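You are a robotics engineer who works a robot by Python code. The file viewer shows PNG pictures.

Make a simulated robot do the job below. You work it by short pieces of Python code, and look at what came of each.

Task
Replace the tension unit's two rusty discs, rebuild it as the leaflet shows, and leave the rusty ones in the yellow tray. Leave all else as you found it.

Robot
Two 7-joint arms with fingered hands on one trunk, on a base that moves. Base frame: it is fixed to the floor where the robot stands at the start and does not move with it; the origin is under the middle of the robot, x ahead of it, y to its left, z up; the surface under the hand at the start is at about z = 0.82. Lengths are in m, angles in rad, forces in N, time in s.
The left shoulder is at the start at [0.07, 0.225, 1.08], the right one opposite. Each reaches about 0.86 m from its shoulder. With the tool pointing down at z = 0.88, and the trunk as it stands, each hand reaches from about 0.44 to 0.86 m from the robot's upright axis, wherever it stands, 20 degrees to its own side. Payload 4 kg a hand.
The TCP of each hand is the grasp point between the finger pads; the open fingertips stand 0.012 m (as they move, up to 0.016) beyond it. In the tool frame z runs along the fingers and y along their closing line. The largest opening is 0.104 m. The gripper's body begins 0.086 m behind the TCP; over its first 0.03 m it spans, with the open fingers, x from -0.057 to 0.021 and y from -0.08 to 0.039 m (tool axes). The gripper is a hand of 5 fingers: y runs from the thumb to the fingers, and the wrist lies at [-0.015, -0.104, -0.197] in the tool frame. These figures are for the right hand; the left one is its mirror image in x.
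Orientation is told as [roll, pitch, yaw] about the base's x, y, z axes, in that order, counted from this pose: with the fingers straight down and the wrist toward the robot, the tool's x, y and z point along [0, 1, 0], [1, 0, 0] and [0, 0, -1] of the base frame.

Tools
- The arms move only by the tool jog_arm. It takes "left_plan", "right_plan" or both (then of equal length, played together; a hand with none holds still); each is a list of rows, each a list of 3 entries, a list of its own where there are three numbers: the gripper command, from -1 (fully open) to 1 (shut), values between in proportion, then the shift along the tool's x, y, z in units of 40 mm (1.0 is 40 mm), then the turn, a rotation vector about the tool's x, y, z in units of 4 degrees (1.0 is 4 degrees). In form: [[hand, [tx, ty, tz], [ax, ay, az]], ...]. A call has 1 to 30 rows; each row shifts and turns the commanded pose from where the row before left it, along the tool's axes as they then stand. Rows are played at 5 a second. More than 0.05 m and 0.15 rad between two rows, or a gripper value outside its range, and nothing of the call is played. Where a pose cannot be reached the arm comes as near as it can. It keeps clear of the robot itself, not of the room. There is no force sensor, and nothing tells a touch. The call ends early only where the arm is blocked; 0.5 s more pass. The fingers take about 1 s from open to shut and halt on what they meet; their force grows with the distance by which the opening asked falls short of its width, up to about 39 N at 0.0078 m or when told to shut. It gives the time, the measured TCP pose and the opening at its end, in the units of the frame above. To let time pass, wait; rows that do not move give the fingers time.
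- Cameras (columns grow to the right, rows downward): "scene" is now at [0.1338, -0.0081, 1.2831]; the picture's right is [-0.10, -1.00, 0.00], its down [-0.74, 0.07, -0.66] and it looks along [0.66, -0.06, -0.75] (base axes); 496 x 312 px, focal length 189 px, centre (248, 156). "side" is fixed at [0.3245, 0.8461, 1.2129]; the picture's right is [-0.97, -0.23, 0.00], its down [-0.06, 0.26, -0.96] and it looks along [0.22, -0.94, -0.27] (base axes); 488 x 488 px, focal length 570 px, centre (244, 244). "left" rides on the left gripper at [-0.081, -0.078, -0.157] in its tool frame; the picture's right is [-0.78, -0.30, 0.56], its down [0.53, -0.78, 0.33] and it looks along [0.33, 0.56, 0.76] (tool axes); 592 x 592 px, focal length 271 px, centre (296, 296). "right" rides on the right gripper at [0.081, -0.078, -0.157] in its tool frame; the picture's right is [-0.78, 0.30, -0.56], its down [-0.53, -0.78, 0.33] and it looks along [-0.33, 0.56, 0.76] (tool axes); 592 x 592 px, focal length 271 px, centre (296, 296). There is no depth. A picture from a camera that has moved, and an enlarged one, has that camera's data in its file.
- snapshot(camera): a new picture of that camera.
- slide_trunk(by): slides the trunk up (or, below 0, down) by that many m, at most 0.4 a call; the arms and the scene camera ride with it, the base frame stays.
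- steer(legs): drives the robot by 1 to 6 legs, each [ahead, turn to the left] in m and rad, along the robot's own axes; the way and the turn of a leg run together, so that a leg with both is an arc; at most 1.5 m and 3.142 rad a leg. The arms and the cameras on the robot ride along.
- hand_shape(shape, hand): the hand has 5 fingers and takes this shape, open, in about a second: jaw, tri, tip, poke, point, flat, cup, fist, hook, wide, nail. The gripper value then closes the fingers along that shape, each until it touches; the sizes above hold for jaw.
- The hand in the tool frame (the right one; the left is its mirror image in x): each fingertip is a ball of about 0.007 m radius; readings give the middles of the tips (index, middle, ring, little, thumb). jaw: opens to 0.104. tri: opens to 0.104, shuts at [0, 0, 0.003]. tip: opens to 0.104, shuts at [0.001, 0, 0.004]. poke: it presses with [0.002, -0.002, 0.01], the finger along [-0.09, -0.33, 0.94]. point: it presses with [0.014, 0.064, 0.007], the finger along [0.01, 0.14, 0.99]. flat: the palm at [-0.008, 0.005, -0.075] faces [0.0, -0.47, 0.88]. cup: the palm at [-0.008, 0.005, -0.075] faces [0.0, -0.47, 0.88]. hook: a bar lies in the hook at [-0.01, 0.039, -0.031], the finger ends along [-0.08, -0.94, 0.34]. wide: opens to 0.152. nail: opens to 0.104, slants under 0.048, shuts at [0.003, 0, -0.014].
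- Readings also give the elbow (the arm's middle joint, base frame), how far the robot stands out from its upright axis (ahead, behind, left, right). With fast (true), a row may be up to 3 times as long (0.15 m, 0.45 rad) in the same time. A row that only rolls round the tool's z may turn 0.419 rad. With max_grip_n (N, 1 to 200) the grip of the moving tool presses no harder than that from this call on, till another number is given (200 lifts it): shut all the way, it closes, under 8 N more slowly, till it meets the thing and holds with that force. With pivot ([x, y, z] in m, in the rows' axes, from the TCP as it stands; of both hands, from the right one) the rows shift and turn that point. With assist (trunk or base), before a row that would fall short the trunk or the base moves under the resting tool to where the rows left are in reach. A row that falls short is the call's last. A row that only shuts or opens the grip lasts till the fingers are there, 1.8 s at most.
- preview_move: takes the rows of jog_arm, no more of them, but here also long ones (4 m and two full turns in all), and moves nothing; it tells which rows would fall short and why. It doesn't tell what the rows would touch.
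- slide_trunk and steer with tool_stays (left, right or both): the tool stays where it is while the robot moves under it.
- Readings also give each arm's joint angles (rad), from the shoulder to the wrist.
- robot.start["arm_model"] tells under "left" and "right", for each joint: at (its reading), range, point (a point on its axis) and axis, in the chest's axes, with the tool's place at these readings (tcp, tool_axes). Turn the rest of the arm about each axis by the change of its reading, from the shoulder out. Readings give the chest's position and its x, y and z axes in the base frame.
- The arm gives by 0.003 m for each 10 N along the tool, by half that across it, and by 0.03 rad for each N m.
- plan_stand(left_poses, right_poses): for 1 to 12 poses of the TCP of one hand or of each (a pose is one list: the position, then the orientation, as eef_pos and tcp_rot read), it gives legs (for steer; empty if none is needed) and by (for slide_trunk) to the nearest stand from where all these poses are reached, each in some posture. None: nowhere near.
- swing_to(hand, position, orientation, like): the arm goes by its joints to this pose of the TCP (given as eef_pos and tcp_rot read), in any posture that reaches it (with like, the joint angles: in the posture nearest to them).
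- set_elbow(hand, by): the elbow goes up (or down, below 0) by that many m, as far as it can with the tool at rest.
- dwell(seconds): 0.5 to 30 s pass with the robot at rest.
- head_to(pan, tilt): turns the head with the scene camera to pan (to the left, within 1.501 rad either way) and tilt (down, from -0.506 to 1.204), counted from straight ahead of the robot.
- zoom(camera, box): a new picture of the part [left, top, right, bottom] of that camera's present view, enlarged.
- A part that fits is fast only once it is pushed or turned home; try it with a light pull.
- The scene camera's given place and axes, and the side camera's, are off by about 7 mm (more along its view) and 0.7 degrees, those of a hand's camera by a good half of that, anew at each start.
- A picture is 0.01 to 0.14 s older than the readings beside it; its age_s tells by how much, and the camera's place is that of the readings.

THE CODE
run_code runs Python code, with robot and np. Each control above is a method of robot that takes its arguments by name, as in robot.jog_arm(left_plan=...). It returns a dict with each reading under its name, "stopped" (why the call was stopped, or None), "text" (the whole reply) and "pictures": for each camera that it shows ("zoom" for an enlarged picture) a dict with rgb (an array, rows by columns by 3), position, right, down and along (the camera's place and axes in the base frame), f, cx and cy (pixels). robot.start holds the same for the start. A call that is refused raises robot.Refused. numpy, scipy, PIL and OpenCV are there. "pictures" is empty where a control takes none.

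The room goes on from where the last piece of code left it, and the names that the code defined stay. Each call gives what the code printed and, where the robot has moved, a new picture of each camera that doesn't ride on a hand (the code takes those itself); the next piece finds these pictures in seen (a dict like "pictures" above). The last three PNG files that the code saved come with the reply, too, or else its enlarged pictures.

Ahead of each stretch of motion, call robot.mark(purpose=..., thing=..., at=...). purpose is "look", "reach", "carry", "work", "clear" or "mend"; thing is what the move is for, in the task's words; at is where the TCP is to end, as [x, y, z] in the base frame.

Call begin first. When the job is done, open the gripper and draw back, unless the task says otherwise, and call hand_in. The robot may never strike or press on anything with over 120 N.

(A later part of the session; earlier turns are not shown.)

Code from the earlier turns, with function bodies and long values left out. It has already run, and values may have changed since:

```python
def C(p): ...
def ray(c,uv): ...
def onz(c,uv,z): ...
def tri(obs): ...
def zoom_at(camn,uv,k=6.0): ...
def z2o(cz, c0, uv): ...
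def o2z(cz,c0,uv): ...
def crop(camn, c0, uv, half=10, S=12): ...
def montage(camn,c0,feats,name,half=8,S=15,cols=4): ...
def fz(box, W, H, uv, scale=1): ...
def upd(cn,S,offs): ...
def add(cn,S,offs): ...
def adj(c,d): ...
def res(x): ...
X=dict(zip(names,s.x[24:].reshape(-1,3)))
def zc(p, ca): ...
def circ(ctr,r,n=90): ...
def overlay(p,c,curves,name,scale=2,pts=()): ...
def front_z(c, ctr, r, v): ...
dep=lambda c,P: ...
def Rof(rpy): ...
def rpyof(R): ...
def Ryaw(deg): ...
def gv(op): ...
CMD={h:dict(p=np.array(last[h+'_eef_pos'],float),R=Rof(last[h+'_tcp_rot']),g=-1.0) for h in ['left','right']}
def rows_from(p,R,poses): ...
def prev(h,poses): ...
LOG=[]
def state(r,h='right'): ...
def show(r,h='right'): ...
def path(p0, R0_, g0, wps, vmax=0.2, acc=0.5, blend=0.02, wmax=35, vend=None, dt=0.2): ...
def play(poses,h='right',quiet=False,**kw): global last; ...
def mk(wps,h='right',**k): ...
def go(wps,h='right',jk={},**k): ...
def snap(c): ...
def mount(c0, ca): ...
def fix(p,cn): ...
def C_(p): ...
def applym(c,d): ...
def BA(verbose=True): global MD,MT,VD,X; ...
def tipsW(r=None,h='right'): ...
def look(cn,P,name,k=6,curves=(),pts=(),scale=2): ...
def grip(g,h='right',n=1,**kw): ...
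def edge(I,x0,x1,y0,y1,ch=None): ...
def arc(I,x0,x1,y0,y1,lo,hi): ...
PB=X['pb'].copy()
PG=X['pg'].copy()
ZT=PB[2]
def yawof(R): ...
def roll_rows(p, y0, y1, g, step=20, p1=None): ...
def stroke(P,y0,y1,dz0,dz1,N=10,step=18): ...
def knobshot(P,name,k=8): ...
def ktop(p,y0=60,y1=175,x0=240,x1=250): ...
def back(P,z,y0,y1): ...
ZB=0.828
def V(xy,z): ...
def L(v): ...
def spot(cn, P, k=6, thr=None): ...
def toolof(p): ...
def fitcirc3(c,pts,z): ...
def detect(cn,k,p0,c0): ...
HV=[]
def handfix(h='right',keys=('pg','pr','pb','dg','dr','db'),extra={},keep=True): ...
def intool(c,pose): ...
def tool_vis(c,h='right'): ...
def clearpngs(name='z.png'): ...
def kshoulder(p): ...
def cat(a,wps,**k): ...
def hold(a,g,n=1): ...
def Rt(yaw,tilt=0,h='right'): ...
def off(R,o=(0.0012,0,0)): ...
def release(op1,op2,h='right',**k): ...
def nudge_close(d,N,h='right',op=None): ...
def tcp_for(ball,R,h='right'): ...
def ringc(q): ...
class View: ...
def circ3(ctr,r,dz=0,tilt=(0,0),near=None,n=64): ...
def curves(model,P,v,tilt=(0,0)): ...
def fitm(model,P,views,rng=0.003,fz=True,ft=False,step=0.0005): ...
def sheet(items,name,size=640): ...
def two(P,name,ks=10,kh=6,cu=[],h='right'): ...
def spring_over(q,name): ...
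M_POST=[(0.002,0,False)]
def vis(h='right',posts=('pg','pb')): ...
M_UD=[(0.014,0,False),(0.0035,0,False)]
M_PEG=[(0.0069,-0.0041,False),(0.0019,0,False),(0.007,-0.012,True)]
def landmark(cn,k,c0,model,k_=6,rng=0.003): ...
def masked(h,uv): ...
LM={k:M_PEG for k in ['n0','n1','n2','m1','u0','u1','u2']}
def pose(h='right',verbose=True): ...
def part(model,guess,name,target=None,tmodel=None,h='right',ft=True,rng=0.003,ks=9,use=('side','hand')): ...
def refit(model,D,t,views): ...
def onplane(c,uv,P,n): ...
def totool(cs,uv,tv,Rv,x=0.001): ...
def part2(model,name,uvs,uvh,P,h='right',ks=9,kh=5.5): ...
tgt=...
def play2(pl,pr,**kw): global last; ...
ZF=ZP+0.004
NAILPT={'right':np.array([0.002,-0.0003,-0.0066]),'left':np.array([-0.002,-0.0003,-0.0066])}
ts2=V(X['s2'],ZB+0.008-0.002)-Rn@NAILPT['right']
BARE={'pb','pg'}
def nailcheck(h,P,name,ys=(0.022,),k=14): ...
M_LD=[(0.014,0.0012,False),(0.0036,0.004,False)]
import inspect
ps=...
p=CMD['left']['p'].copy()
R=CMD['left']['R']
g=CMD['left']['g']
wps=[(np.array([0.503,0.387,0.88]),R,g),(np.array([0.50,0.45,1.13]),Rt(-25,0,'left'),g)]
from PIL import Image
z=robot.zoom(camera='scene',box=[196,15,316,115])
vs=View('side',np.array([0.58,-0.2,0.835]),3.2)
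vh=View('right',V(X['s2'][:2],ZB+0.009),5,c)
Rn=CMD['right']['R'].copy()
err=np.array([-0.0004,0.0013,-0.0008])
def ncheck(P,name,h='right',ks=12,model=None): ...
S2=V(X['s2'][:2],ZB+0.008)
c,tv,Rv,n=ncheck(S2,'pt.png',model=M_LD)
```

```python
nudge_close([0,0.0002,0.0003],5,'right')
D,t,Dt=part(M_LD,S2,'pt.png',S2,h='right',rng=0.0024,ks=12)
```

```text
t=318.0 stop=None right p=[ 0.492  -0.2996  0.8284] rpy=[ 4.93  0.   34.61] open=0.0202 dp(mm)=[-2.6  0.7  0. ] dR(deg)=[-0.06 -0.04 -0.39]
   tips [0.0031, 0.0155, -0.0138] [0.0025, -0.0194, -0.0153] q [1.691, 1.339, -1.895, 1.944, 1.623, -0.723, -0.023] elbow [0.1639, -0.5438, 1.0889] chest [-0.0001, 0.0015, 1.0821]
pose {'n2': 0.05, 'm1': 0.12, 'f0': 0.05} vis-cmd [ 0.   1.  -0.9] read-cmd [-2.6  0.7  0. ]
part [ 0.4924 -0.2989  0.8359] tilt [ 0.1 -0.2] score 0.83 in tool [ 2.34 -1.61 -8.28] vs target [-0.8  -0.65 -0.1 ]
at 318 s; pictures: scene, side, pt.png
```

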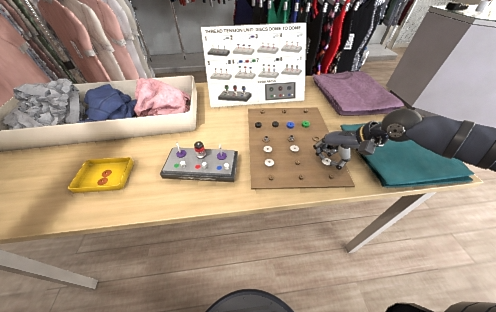

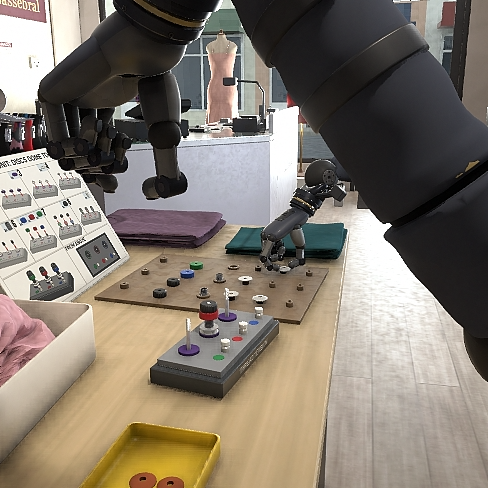

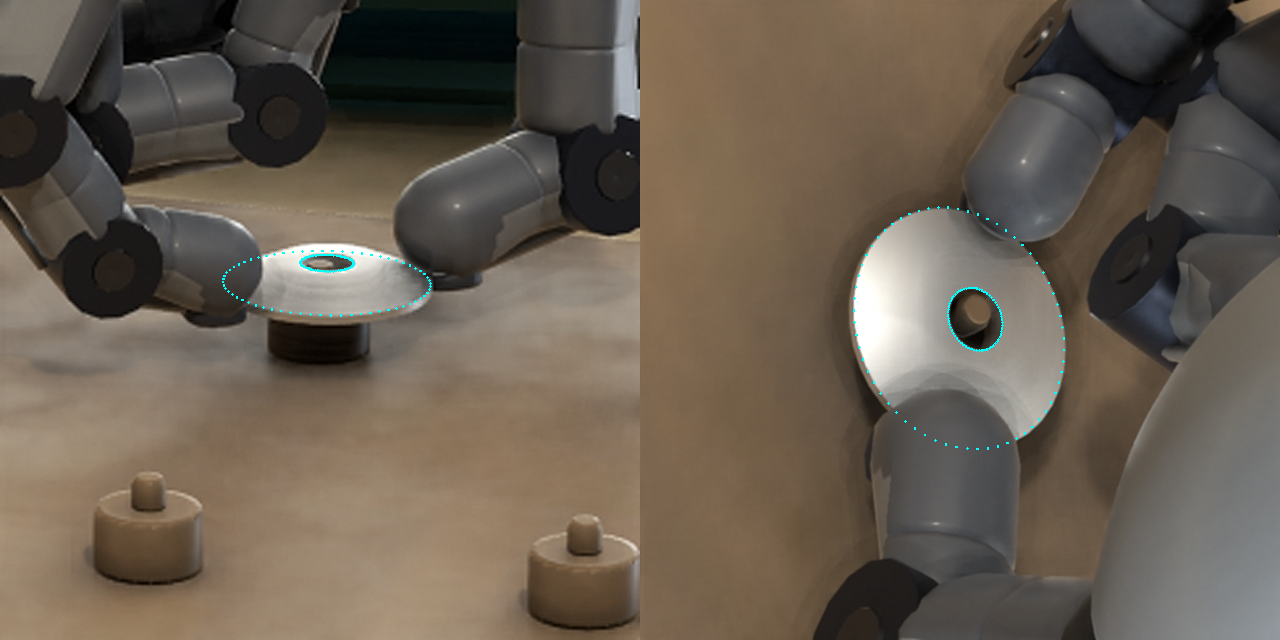

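```python
for t_,h,p,R,r in LOG:
    if h=='right' and t_>190 and (np.linalg.norm(p[:2]-PG)<0.01 or np.linalg.norm(p[:2]-PB)<0.01):
        print(t_,np.round(p,4),r['right_opening'],np.round(np.degrees(r['right_tcp_rot']),1),r['right_fingertips'][0],np.round((state(r)[0]-p)*1000,1))
for e in HV:
    if e['cam']=='right' and np.linalg.norm(e['cmd'][0][:2]-PG)<0.01:
        tv_,_=tool_vis(e['fit'],'right'); print(np.round(e['cmd'][0],4),np.round((tv_-e['cmd'][0])*1000,1),list(e['obs']))
Rp=Rt(41,5)
def tgt(P,Dt,R): return np.asarray(P)-R@Dt
hov=tgt(V(PG,ZT+0.003),Dt,Rp)-np.array([0,0.0012,-0.0008])
p=CMD['right']['p']
wps=[(p+[0,0,0.02],Rn,1.0),(np.array([0.505,-0.24,0.90]),Rn,1.0),(np.array([0.53,-0.05,0.935]),Rp,1.0),(V(hov[:2]-[0,0.01],0.935),Rp,1.0),(hov+[0,0,0.012],Rp,1.0),(hov,Rp,1.0)]
ps=mk(wps,vmax=0.16); print(len(ps),prev('right',ps))
```

```text
Traceback (most recent call last):
  File "code107", line 2, in <module>
    if h=='right' and t_>190 and (np.linalg.norm(p[:2]-PG)<0.01 or np.linalg.norm(p[:2]-PB)<0.01):
                                                 ~~~~~^~~
ValueError: operands could not be broadcast together with shapes (2,) (3,)
at 318 s; pictures: none, as the robot has not moved
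```

```python
print(PG,PB)
for t_,h,p,R,r in LOG:
    if h=='right' and t_>190 and (np.linalg.norm(p[:2]-PG[:2])<0.01 or np.linalg.norm(p[:2]-PB[:2])<0.01):
        print(t_,np.round(p,4),r['right_opening'],np.round(np.degrees(r['right_tcp_rot']),1),r['right_fingertips'][0],np.round((state(r)[0]-p)*1000,1))
for e in HV:
    if e['cam']=='right' and 'cmd' in e and 'fit' in e and np.linalg.norm(e['cmd'][0][:2]-PG[:2])<0.01:
        tv_,_=tool_vis(e['fit'],'right'); print(np.round(e['cmd'][0],4),np.round((tv_-e['cmd'][0])*1000,1),list(e['obs']))
Rp=Rt(41,5)
def tgt(P,Dt,R): return np.asarray(P)-R@Dt
hov=tgt(V(PG,ZT+0.003),Dt,Rp)-np.array([0,0.0012,-0.0008])
p=CMD['right']['p']
wps=[(p+[0,0,0.02],Rn,1.0),(np.array([0.505,-0.24,0.90]),Rn,1.0),(np.array([0.53,-0.05,0.935]),Rp,1.0),(V(hov[:2]-[0,0.01],0.935),Rp,1.0),(hov+[0,0,0.012],Rp,1.0),(hov,Rp,1.0)]
ps=mk(wps,vmax=0.16); print(hov,len(ps),prev('right',ps))
```

```text
[0.55563424 0.15425743 0.90626841] [0.53305163 0.02791663 0.9062382 ]
193.0 [0.5334 0.0267 0.883 ] 0.0295 [ 7.9  0.2 14.7] [-0.0002, 0.022, 0.0042] [-0.9  1.3 -0.9]
194.9 [0.534  0.0256 0.884 ] 0.0086 [ 7.9  0.2 14.7] [0.0005, 0.0099, 0.0038] [ 1.2  0.5 -0.3]
206.6 [0.5562 0.1531 0.883 ] 0.0268 [ 7.8 -0.1 24.6] [0.0003, 0.0218, 0.0046] [ 0.6  0.5 -1.3]
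208.1 [0.5558 0.1523 0.8843] 0.0074 [ 7.8 -0.1 24.6] [0.0012, 0.01, 0.0053] [-0.8  0.9 -1.9]
219.1 [0.5561 0.1522 0.8719] 0.0363 [ 8.1  0.1 21.6] [0.0007, 0.0275, 0.0052] [ 0.2  2.8 -0.6]
220.6 [0.5564 0.1508 0.8721] 0.0237 [ 8.   0.1 21.6] [-0.0004, 0.0169, 0.0042] [-0.3  1.4 -1. ]
222.6 [0.5571 0.1511 0.9221] 0.0236 [ 8.   0.1 21.6] [-0.0004, 0.0169, 0.0042] [ 0.4  0.3 -1.9]
232.3 [0.5338 0.0252 0.872 ] 0.0377 [ 8.1 -0.1 18. ] [0.0, 0.0261, 0.0034] [-0.5  0.6  0.1]
233.8 [0.5336 0.0256 0.8713] 0.0193 [ 8.1 -0.1 18. ] [0.0012, 0.0132, 0.0022] [-0.4  0.6 -0.9]
235.9 [0.5336 0.0256 0.9213] 0.0015 [ 8.1 -0.1 18. ] [0.0009, 0.008, 0.004] [-0.8  0.6 -0.9]
[0.5556 0.1543 0.925 ] [-0.6  2.3 -0.4] ['pg', 'dg', 'dr', 'db']
[0.5556 0.1543 0.904 ] [-1.1  1.1 -0.7] ['pg', 'dg']
[0.556  0.1531 0.8951] [ 0.4  0.7 -0.2] ['pr', 'dg', 'dr', 'db']
[0.5562 0.1531 0.883 ] [ 0.3  1.7 -2. ] ['dg', 'dr', 'db']
[0.5561 0.1522 0.8719] [-0.5  2.3 -0.8] ['dg', 'dr', 'db']
[0.5571 0.1511 0.9221] [ 0.7  1.1 -1.1] ['pr', 'dg', 'dr', 'db']
[0.55790592 0.15290006 0.90158871] 18 every row is in reach
right fingertips at the last pose, as now bent (base frame): [[0.569, 0.165, 0.915], [0.563, 0.141, 0.95], [0.573, 0.126, 0.957], [0.579, 0.117, 0.962], [0.543, 0.141, 0.916]]
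at 318 s; pictures: scene, side
```

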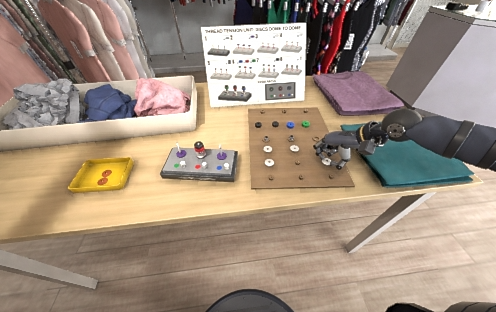

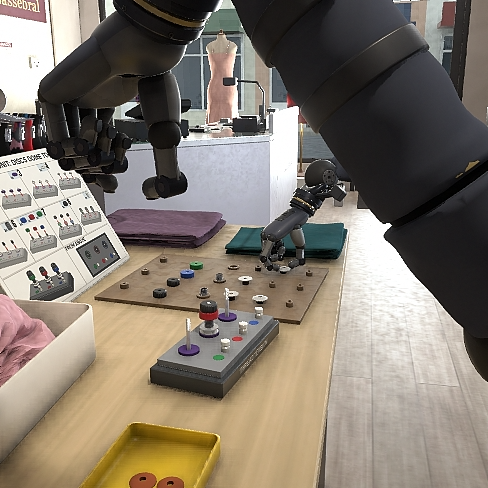

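```python
robot.mark(purpose="carry", thing="new disc onto the green post", at=[0.558,0.153,0.8545])
p=CMD['right']['p'].copy()
hov=tgt(V(PG,ZT+0.003),Dt,Rp)-np.array([0,0.0015,-0.0008])
ps=mk([(p+[0.0006,0.0005,0.010],Rn,1.0)],vmax=0.03)
ps=cat(ps,[(p+[0.0006,0.0005,0.03],Rn,1.0),(np.array([0.505,-0.24,0.90]),Rn,1.0),(np.array([0.53,-0.05,0.935]),Rp,1.0),(V(hov[:2]-[0,0.01],0.935),Rp,1.0),(hov+[0,0,0.012],Rp,1.0),(hov,Rp,1.0)],vmax=0.16,acc=0.35)
play(ps)
BARE.discard('pg')
D,t,Dt=part(M_LD,V(PG,ZT+0.003),'pt.png',V(PG,ZT),tmodel=M_POST,h='right',rng=0.003,ks=11)
```

```text
t=322.7 stop=None right p=[0.5584 0.1528 0.8989] rpy=[ 5.1  -0.11 40.57] open=0.019 dp(mm)=[ 0.5  0.2 -2.7] dR(deg)=[ 0.15 -0.02 -0.43]
   tips [0.0024, 0.0155, -0.0133] [0.0018, -0.0193, -0.0137] q [1.761, 0.072, -1.778, 1.395, 1.426, -0.85, 0.773] elbow [0.3953, -0.2297, 1.1364] chest [0.0004, -0.0009, 1.0802]
pose {'dg': 0.06, 'dr': 0.05, 'pb': 0.03} vis-cmd [ 1.2  1.6 -1.8] read-cmd [ 0.5  0.2 -2.7]
part [0.5574 0.1549 0.9076] tilt [-1.4 -1.3] score 0.76 in tool [ 2.3  -0.8  -7.56] vs target [1.81 0.65 1.32]
at 323 s; pictures: scene, side, pt.png
```

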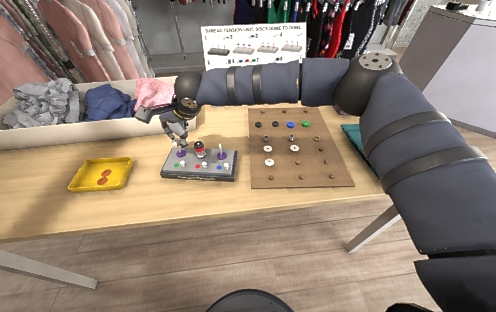

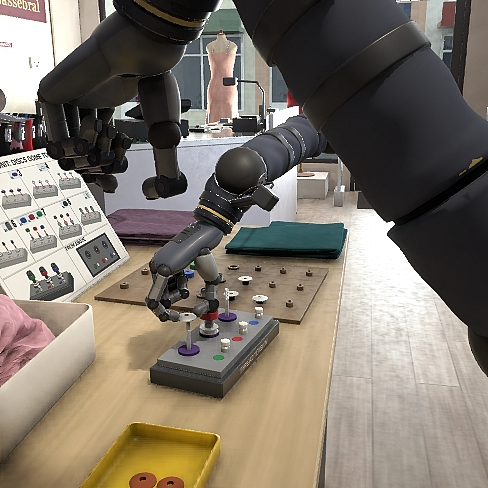

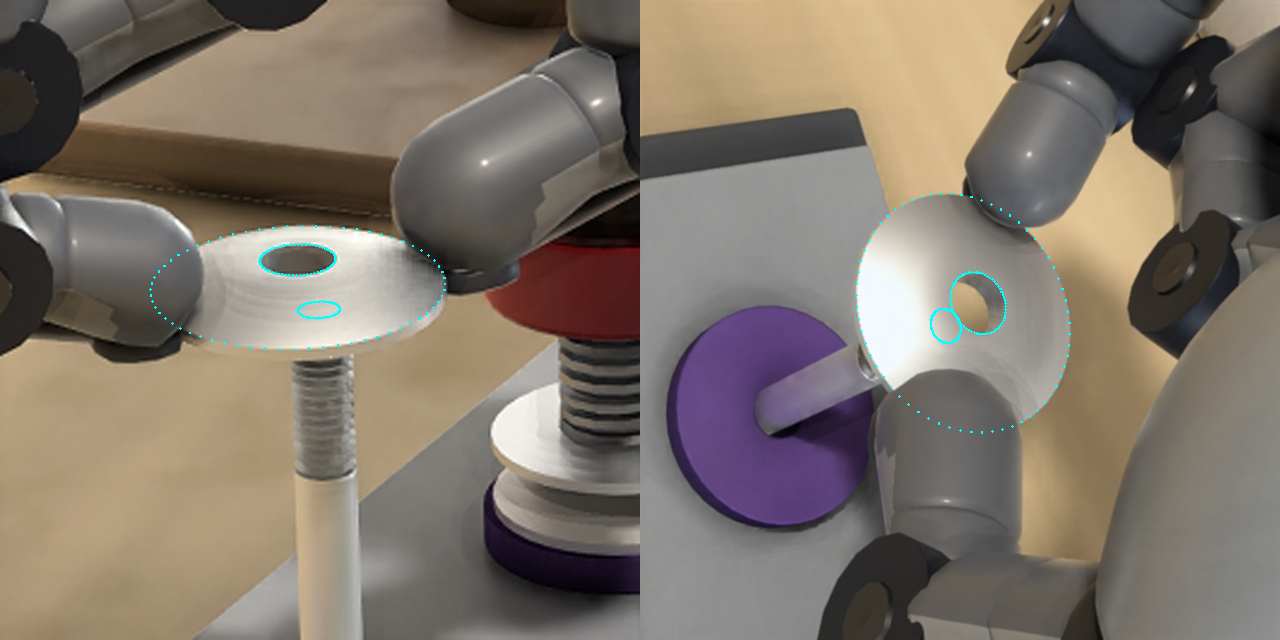

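```python
p=CMD['right']['p'].copy()
play([(p+[-0.0018,-0.00065,0.0],Rp,1.0)])
D,t,Dt=part(M_LD,V(PG,ZT+0.0013),'pt.png',V(PG,ZT),tmodel=M_POST,h='right',rng=0.0018,ks=11)
```

```text
t=323.1 stop=None right p=[0.5571 0.1532 0.9   ] rpy=[ 5.1  -0.17 40.57] open=0.019 dp(mm)=[ 1.   1.2 -1.6] dR(deg)=[ 0.19 -0.07 -0.43]
   tips [0.0024, 0.0155, -0.0133] [0.0018, -0.0193, -0.0137] q [1.763, 0.075, -1.78, 1.407, 1.419, -0.848, 0.784] elbow [0.3963, -0.2303, 1.1388] chest [0.0004, -0.0009, 1.0802]
pose {'dg': 0.05, 'dr': 0.09, 'pb': 0.05} vis-cmd [ 1.1  2.3 -1.7] read-cmd [ 1.   1.2 -1.6]
part [0.5556 0.155  0.9076] tilt [-1.7 -1.3] score 0.73 in tool [ 2.26 -0.79 -7.5 ] vs target [-0.07  0.69  1.34]
at 323 s; pictures: scene, side, pt.png
```

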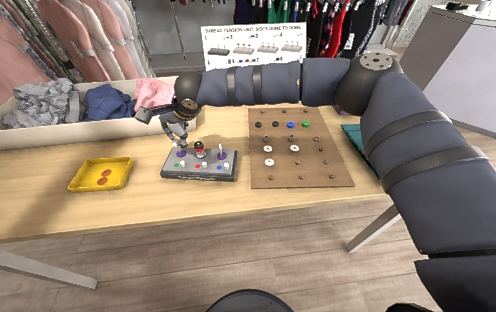

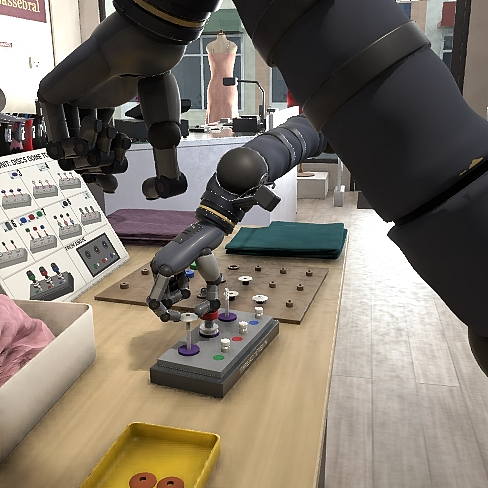

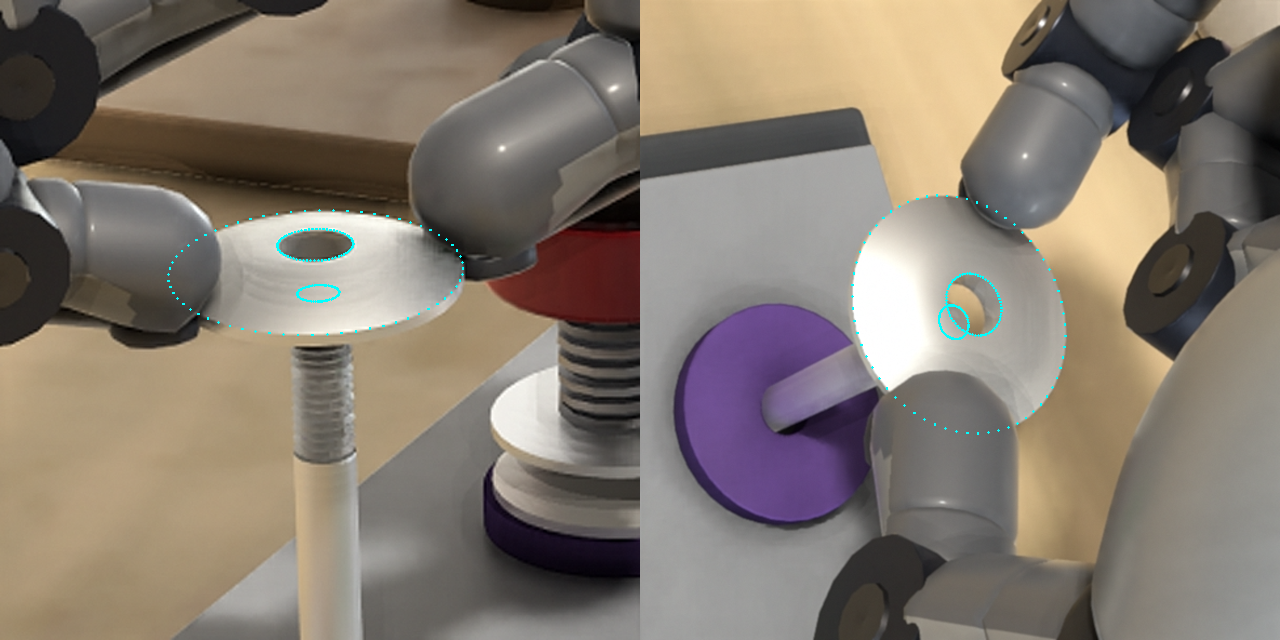

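```python
p=CMD['right']['p'].copy()
go([(p+[0,-0.0007,-0.001],Rp,1.0),(p+[0,-0.0007,-0.009],Rp,1.0)],vmax=0.012)
D,t,Dt=part(M_LD,V(PG,ZT-0.0077),'pt.png',V(PG,ZT),tmodel=M_POST,h='right',rng=0.0018,ks=11)
```

```text
t=324.2 stop=None right p=[0.5566 0.15   0.891 ] rpy=[ 5.1  -0.17 40.57] open=0.019 dp(mm)=[ 0.5 -1.3 -1.6] dR(deg)=[ 0.19 -0.07 -0.43]
   tips [0.0024, 0.0155, -0.0133] [0.0018, -0.0193, -0.0137] q [1.766, 0.072, -1.806, 1.41, 1.419, -0.826, 0.796] elbow [0.3951, -0.2301, 1.1375] chest [0.0006, -0.0007, 1.078]
pose {'dg': 0.03, 'dr': 0.08, 'pb': 0.06} vis-cmd [ 0.9  1.9 -0.9] read-cmd [ 0.5 -1.3 -1.6]
part [0.5555 0.1539 0.8992] tilt [-1.4 -1.5] score 0.66 in tool [ 2.24 -0.69 -7.37] vs target [-0.16 -0.36 -7.04]
at 324 s; pictures: scene, side, pt.png
```

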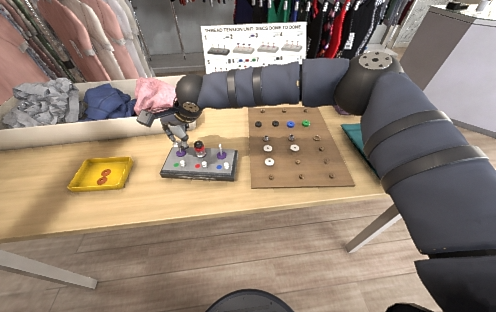

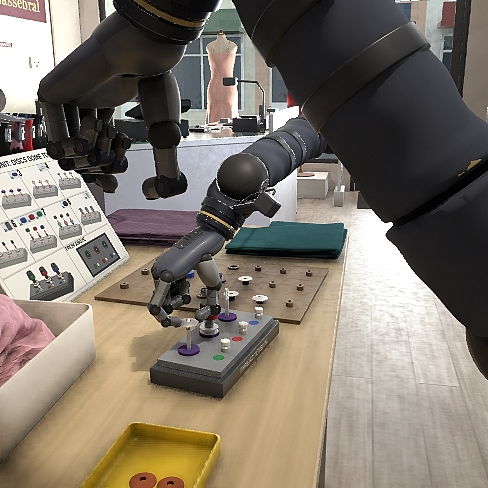

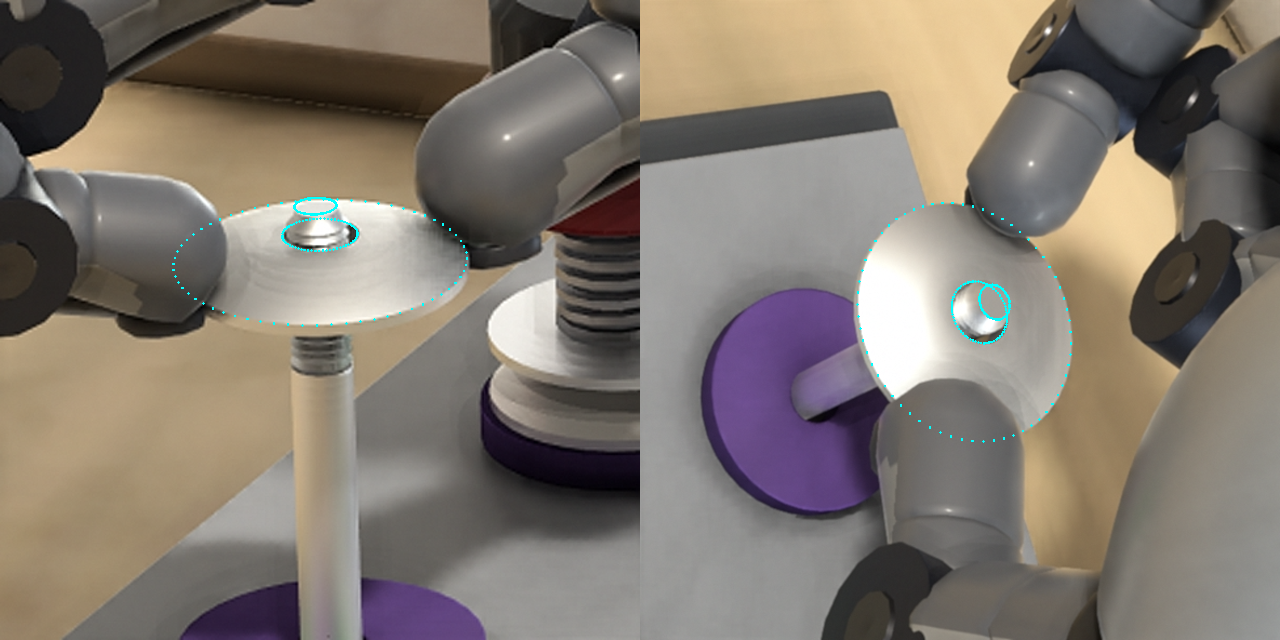

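```python
p=CMD['right']['p'].copy()
dz=(ZF+0.002)-D[2]
go([(p+[0.0002,0.0003,dz],Rp,1.0)],vmax=0.03)
D,t,Dt=part(M_LD,V(PG,ZF+0.002),'pt.png',V(PG,ZF),h='right',rng=0.0018,ks=7)
```

```text
t=326.1 stop=None right p=[0.5567 0.1522 0.8541] rpy=[ 5.16 -0.11 40.62] open=0.019 dp(mm)=[ 0.4  0.6 -1.2] dR(deg)=[ 0.19  0.02 -0.38]
   tips [0.0024, 0.0155, -0.0133] [0.0037, -0.0194, -0.0134] q [1.702, 0.066, -1.84, 1.407, 1.34, -0.782, 0.833] elbow [0.3982, -0.2273, 1.1193] chest [0.0006, -0.0005, 1.078]
pose {'dg': 0.06, 'dr': 0.04} vis-cmd [ 0.3  1.6 -2.2] read-cmd [ 0.4  0.6 -1.2]
part [0.5548 0.154  0.8609] tilt [-1.1 -1.1] score 0.7 in tool [ 2.43 -0.78 -7.67] vs target [-0.8  -0.28  1.02]
at 326 s; pictures: scene, side, pt.png
```

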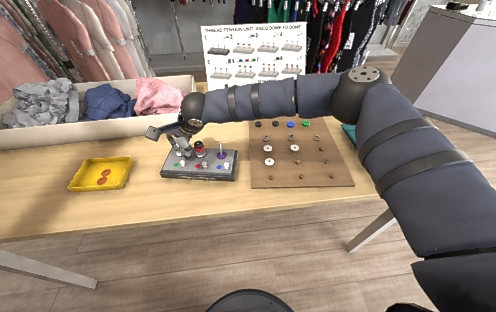

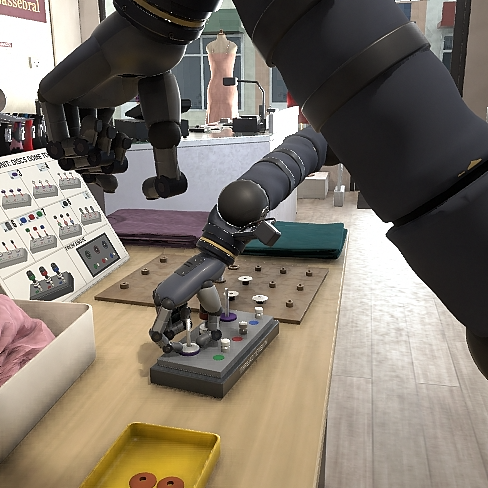

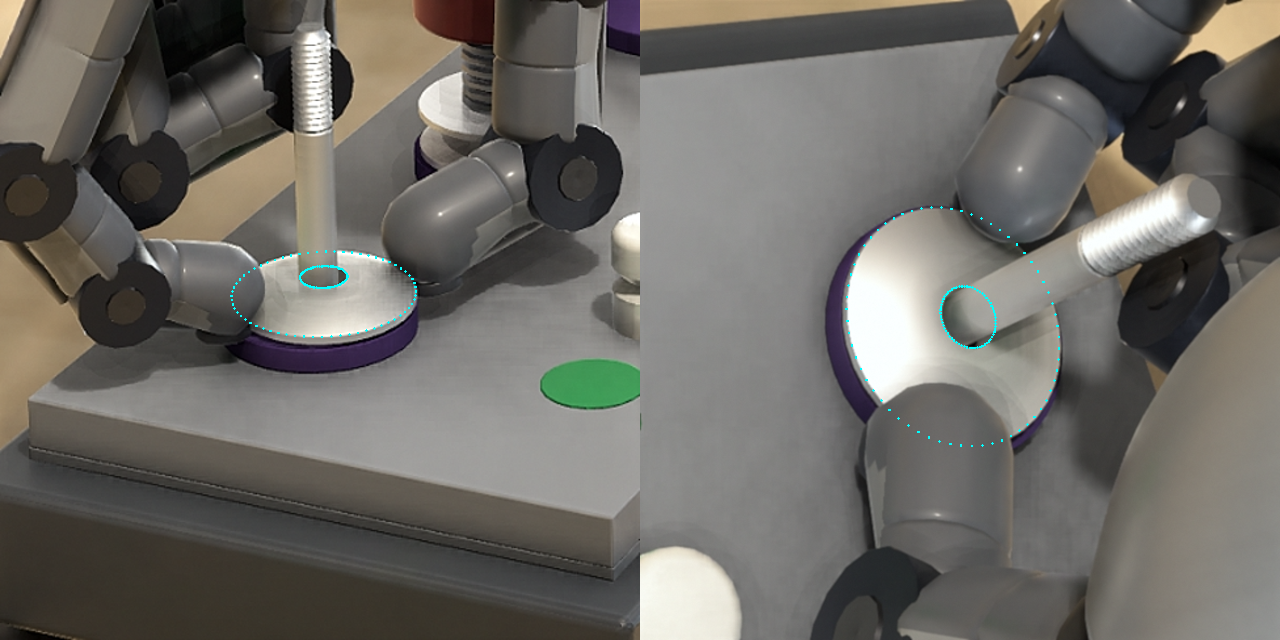

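```python
robot.mark(purpose="clear", thing="new disc on the green post", at=[0.557,0.151,0.925])
release(0.024,0.029)
p=CMD['right']['p'].copy()
away=-Rp[:,0]*0.001; away[2]=0
S0=V(X['s0'][:2],ZB+0.008)
ts0=S0-[0,0,0.002]-Rn@NAILPT['right']
ps=mk([(p+away+[0,0,0.012],Rp,gv(0.031)),(V(p+away,0.912),Rp,gv(0.033))],vmax=0.08)
play(ps,quiet=True)
vs=View('side',V(PG,ZF+0.015),8); overlay(vs.p,vs.c,[],'nc.png',scale=1.6)
robot.mark(purpose="reach", thing="new disc (spare) for the blue post", at=[float(x) for x in ts0])
err=np.array([-0.0002,0.0008,-0.001])
wps=[(V(p+away-[0.002,0.012,0],0.928),Rp,gv(0.035)),(np.array([0.525,-0.02,0.928]),Rn,gv(0.04)),(ts0-err+[0,0.005,0.06],Rn,gv(0.04)),(ts0-err+[0,0,0.03],Rn,gv(0.04))]
ps=mk(wps,vmax=0.18)
ps=cat(ps,[(ts0-err,Rn,gv(0.04))],vmax=0.05)
play(ps)
c,tv,Rv,n=ncheck(S0,'pt.png',model=M_LD)
```

```text
t=332.2 stop=None right p=[ 0.5091 -0.1186  0.8268] rpy=[ 5.21  0.   34.89] open=0.0403 dp(mm)=[-0.5  1.6 -1.5] dR(deg)=[ 0.18  0.12 -0.11]
   tips [0.0008, 0.0271, -0.0134] [0.0011, -0.028, -0.0151] q [1.728, 0.871, -1.953, 2.009, 1.187, -0.71, 0.749] elbow [0.2959, -0.4633, 1.1083] chest [0.0006, 0.0003, 1.0816]
pose {'n0': 0.27, 'n1': 0.04, 'm1': 0.15, 'u2': 0.13, 'f0': 0.29, 'pb': 0.06} vis-cmd [ 1.2  1.2 -1. ] read-cmd [-0.5  1.6 -1.5]
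nail point - P [ 1.34  0.36 -2.  ]
at 332 s; pictures: scene, side, nc.png, pt.png
```

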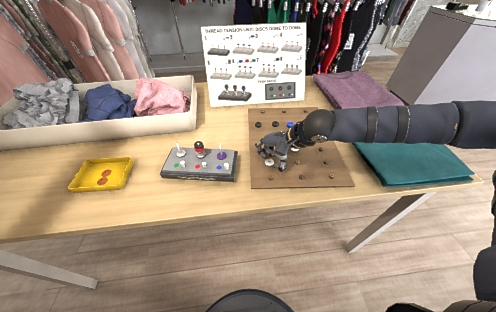

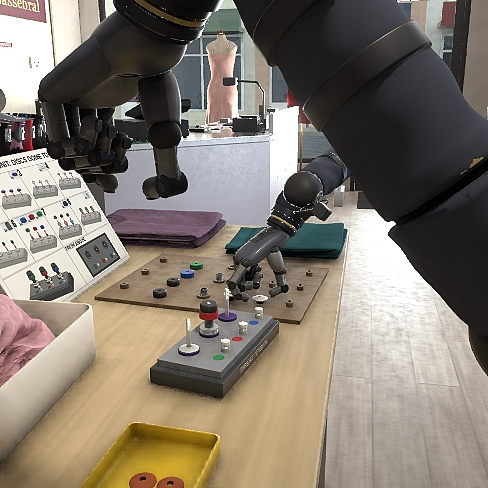

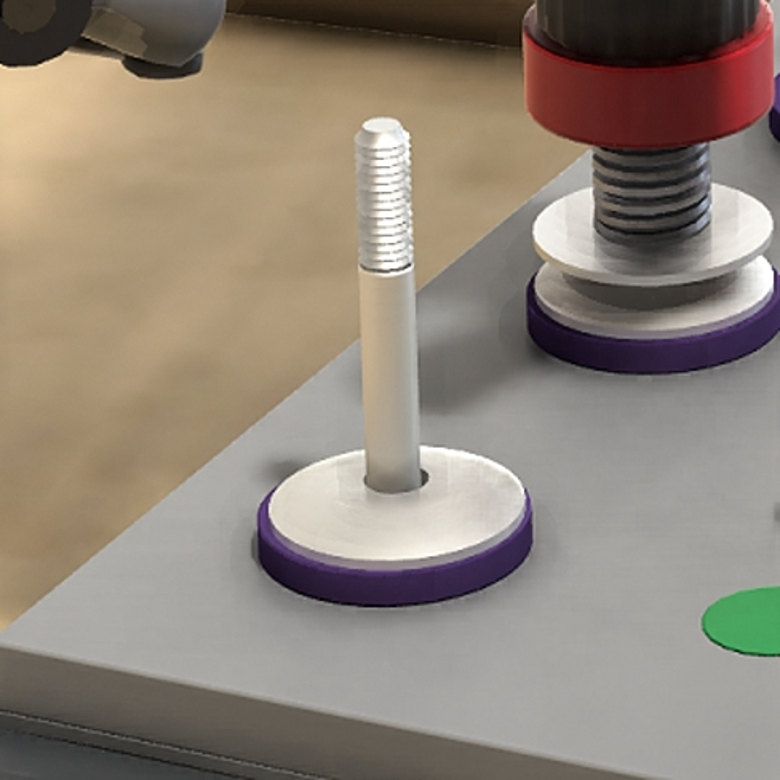

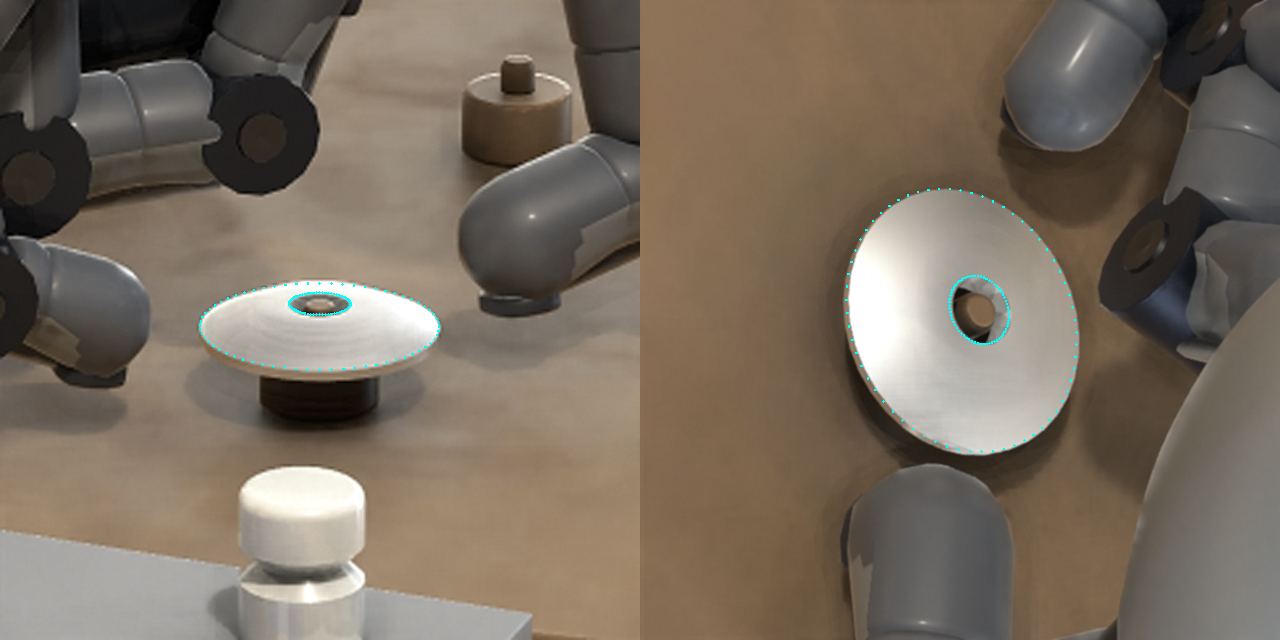

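```python
nudge_close([-0.0008,0.0,-0.0003],5,'right')
D,t,Dt=part(M_LD,S0,'pt.png',S0,h='right',rng=0.0024,ks=12)
```

```text
t=333.9 stop=None right p=[ 0.5086 -0.1186  0.8288] rpy=[ 5.21 -0.11 34.89] open=0.0194 dp(mm)=[-0.2  1.6  0.8] dR(deg)=[ 0.24  0.03 -0.11]
   tips [0.0026, 0.0162, -0.013] [0.0019, -0.0203, -0.0137] q [1.728, 0.873, -1.953, 2.012, 1.185, -0.712, 0.752] elbow [0.2968, -0.4654, 1.1064] chest [0.0002, 0.0009, 1.081]
pose {'n0': 0.3, 'n1': 0.08, 'm1': 0.03, 'u2': 0.16, 'f0': 0.28, 'pb': 0.05} vis-cmd [ 0.9  1.4 -0.5] read-cmd [-0.2  1.6  0.8]
part [ 0.5075 -0.1192  0.836 ] tilt [-1.  -0.1] score 0.82 in tool [ 1.65 -1.92 -8.37] vs target [-0.78 -0.76 -0.03]
at 334 s; pictures: scene, side, pt.png
```

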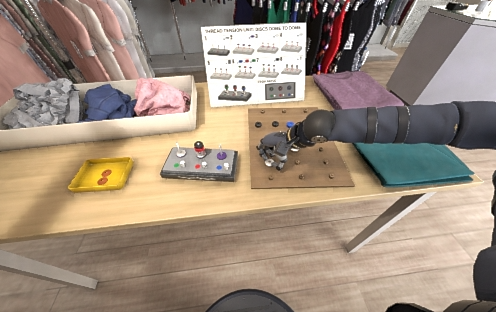

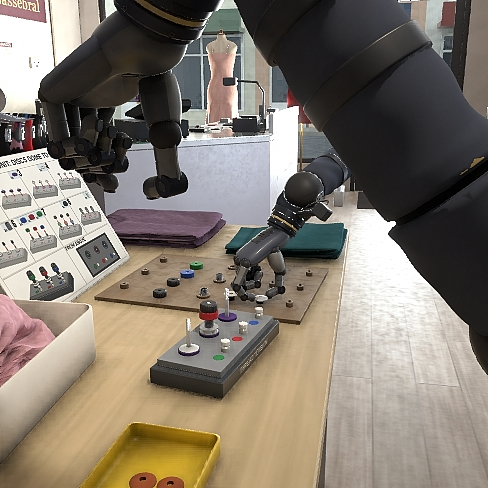

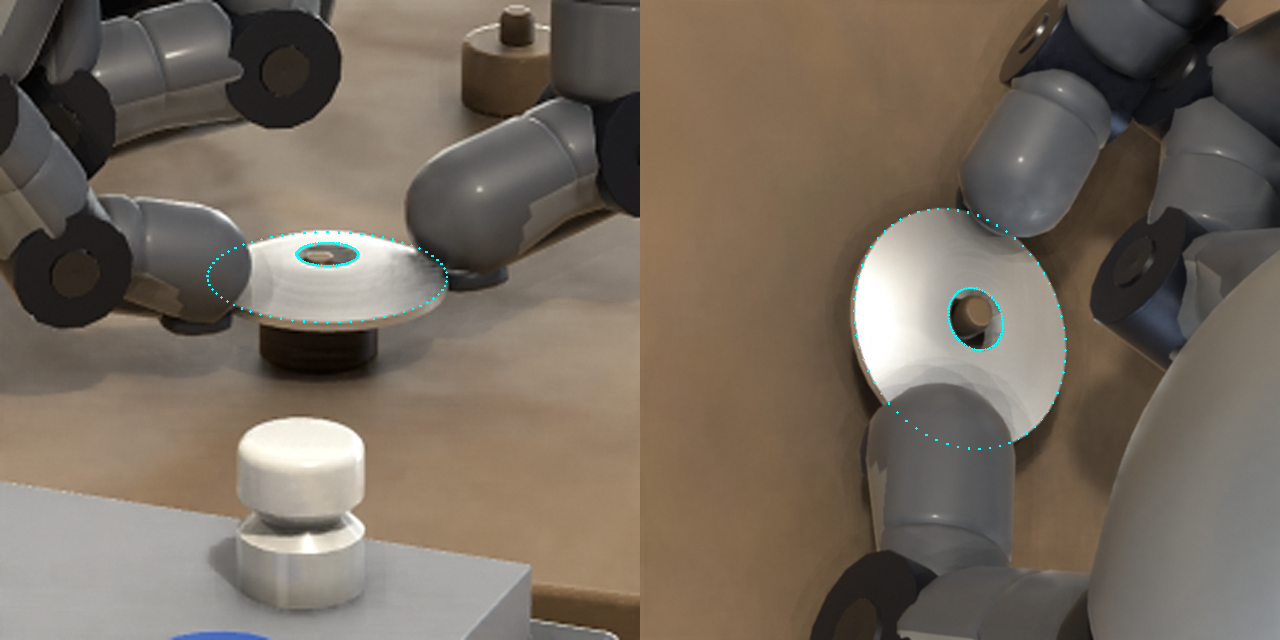

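```python
robot.mark(purpose="carry", thing="new disc onto the blue post", at=[0.535,0.027,0.8545])
Rp=Rt(40,5)
p=CMD['right']['p'].copy()
hov=tgt(V(PB,ZT+0.0028),np.array([0.0018,-0.0011,-0.0076]),Rp)-np.array([0.0005,0.0014,-0.0012])
ps=mk([(p+[0.0006,0.0005,0.010],Rn,1.0)],vmax=0.03)
ps=cat(ps,[(p+[0.0006,0.0005,0.04],Rn,1.0),(np.array([0.520,-0.06,0.92]),Rp,1.0),(V(hov[:2]-[0,0.006],0.922),Rp,1.0),(hov+[0,0,0.010],Rp,1.0),(hov,Rp,1.0)],vmax=0.14,acc=0.3)
play(ps)
BARE.discard('pb'); BARE.add('pg')
D,t,Dt=part(M_LD,V(PB,ZT+0.0028),'pt.png',V(PB,ZT),tmodel=M_POST,h='right',rng=0.003,ks=11)
```

```text
t=336.8 stop=None right p=[0.5347 0.0274 0.9014] rpy=[ 4.93 -0.29 39.59] open=0.02 dp(mm)=[ 0.6  1.  -1.1] dR(deg)=[ 0.13 -0.27 -0.41]
   tips [0.0026, 0.0162, -0.013] [0.0025, -0.0208, -0.0149] q [1.84, 0.445, -1.85, 1.775, 1.391, -0.808, 0.799] elbow [0.366, -0.3516, 1.1558] chest [-0.0001, 0.0002, 1.0797]
pose {'dr': 0.05, 'db': 0.05} vis-cmd [ 1.5  1.3 -0.4] read-cmd [ 0.6  1.  -1.1]
part [0.5346 0.0275 0.91  ] tilt [-3.7  1.4] score 0.7 in tool [ 1.19 -0.86 -7.81] vs target [ 1.51 -0.37  3.72]
at 337 s; pictures: scene, side, pt.png
```

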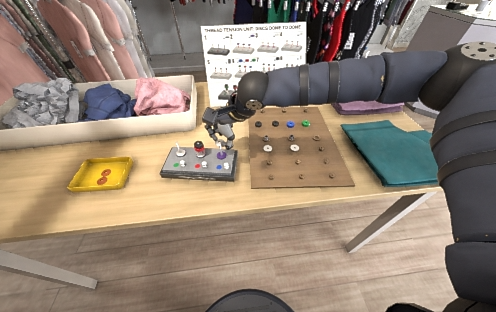

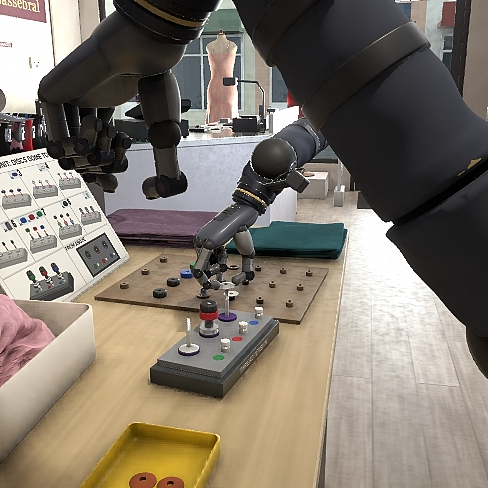

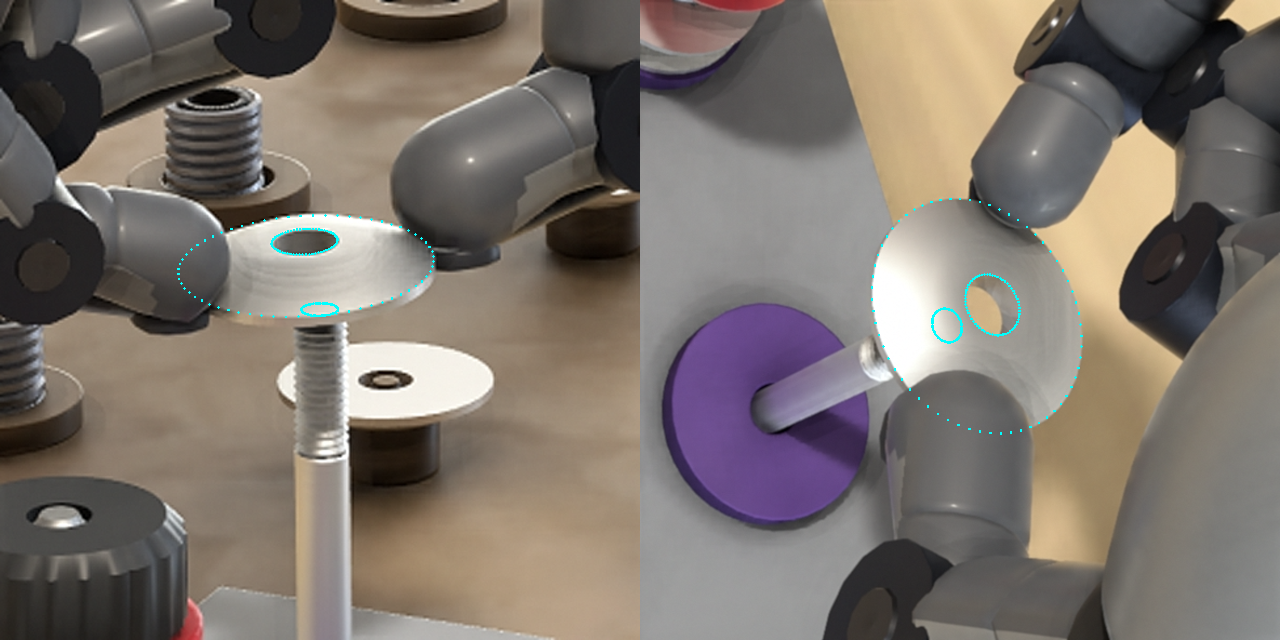

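```python
p=CMD['right']['p'].copy()
play([(p+[-0.0014,0.0003,-0.0022],Rp,1.0)])
D,t,Dt=part(M_LD,V(PB,ZT+0.0013),'pt.png',V(PB,ZT),tmodel=M_POST,h='right',rng=0.0018,ks=11)
```

```text
t=337.3 stop=None right p=[0.5327 0.0263 0.8998] rpy=[ 4.93 -0.29 39.59] open=0.02 dp(mm)=[-0.  -0.4 -0.5] dR(deg)=[ 0.13 -0.27 -0.41]
   tips [0.0026, 0.0162, -0.013] [0.0025, -0.0208, -0.0149] q [1.836, 0.449, -1.852, 1.782, 1.379, -0.806, 0.81] elbow [0.3665, -0.3514, 1.1513] chest [-0.0001, 0.0002, 1.0797]
pose {'dr': 0.02, 'db': 0.01} vis-cmd [ 1.5  0.6 -0.6] read-cmd [-0.  -0.4 -0.5]
part [0.5331 0.0272 0.9078] tilt [-3.8  1.5] score 0.68 in tool [ 1.27 -0.93 -7.98] vs target [ 0.04 -0.77  1.51]
at 337 s; pictures: scene, side, pt.png
```

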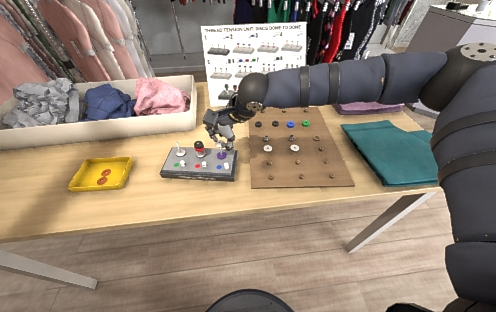

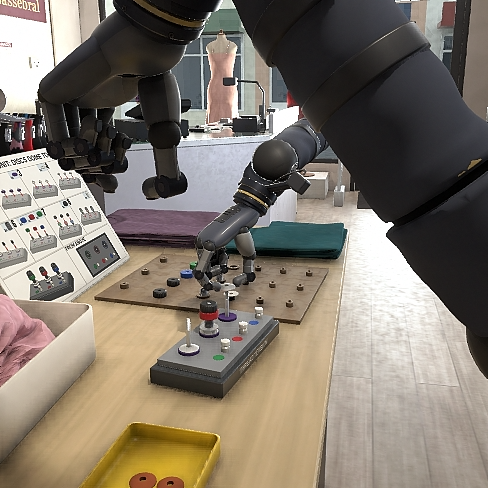

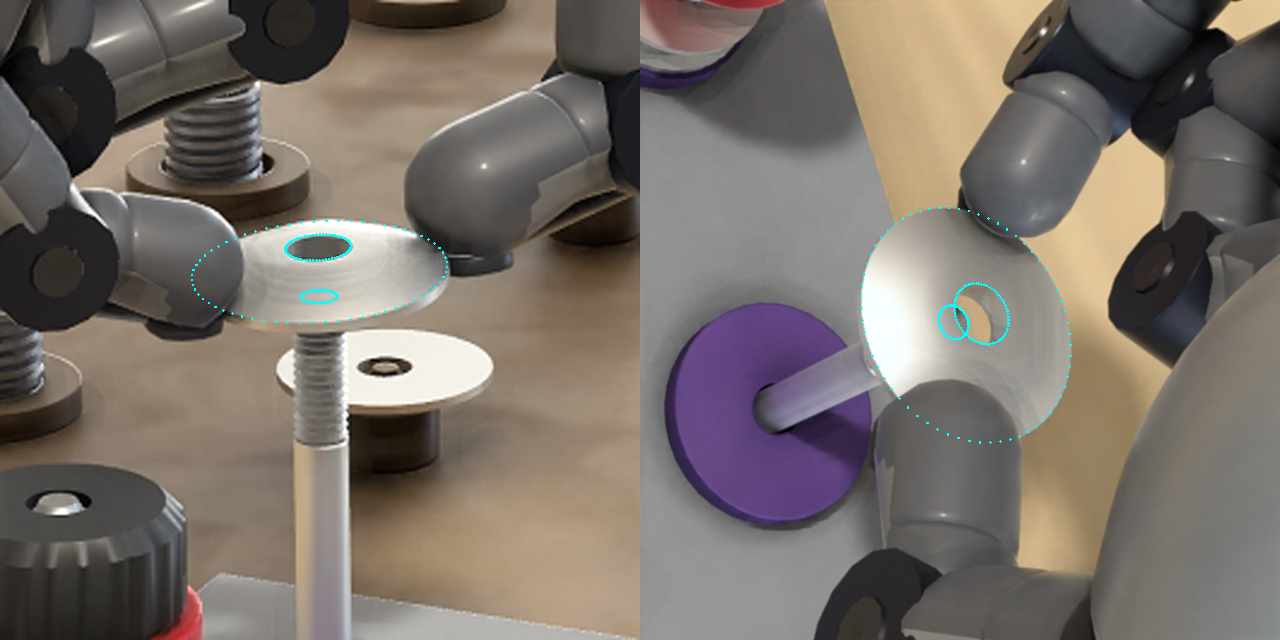

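```python
p=CMD['right']['p'].copy()
go([(p+[0,0.0006,-0.001],Rp,1.0),(p+[0,0.0006,-0.009],Rp,1.0)],vmax=0.012)
D,t,Dt2=part(M_LD,V(PB,ZT-0.0075),'pt0.png',V(PB,ZT),tmodel=M_POST,h='right',rng=0.0018,ks=11)
if np.linalg.norm((D-PB)[:2])<0.0009 and D[2]<ZT-0.005 and np.degrees(np.linalg.norm(t))<6:
    p=CMD['right']['p'].copy(); e=(PB-D)*0.7
    go([(p+[e[0],e[1],(ZF+0.0024)-D[2]],Rp,1.0)],vmax=0.03)
    D,t,Dt=part(M_LD,V(PB,ZF+0.002),'pt.png',V(PB,ZF),h='right',rng=0.0018,ks=7)
```

```text
t=338.4 stop=None right p=[0.5338 0.0277 0.8907] rpy=[ 4.93 -0.29 39.59] open=0.0208 dp(mm)=[ 1.1  0.4 -0.6] dR(deg)=[ 0.13 -0.27 -0.41]
   tips [0.0026, 0.0162, -0.013] [0.0025, -0.0208, -0.0149] q [1.82, 0.443, -1.859, 1.78, 1.356, -0.798, 0.82] elbow [0.3695, -0.3534, 1.1508] chest [-0.0001, 0.0001, 1.0797]
pose {'dr': 0.04, 'db': 0.03} vis-cmd [ 1.4  1.2 -0.7] read-cmd [ 1.1  0.4 -0.6]
part [0.5322 0.028  0.8994] tilt [-3.8  1.2] score 0.66 in tool [ 1.63 -1.82 -8.72] vs target [-0.89  0.09 -6.82]
t=340.2 stop=None right p=[0.5347 0.0294 0.8531] rpy=[ 4.93 -0.29 39.59] open=0.0202 dp(mm)=[ 1.4  2.2 -1.1] dR(deg)=[ 0.13 -0.27 -0.41]
   tips [0.0026, 0.0162, -0.013] [0.0025, -0.0208, -0.0149] q [1.747, 0.433, -1.885, 1.773, 1.251, -0.761, 0.867] elbow [0.3712, -0.344, 1.1242] chest [-0.0001, 0.0001, 1.0797]
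pose {'dr': 0.0, 'db': 0.01} vis-cmd [ 0.9  2.  -0.9] read-cmd [ 1.4  2.2 -1.1]
part [0.5326 0.0284 0.8615] tilt [-3.  -1.1] score 0.73 in tool [ 1.1  -1.73 -8.07] vs target [-0.48  0.5   1.56]
at 340 s; pictures: scene, side, pt0.png, pt.png
```

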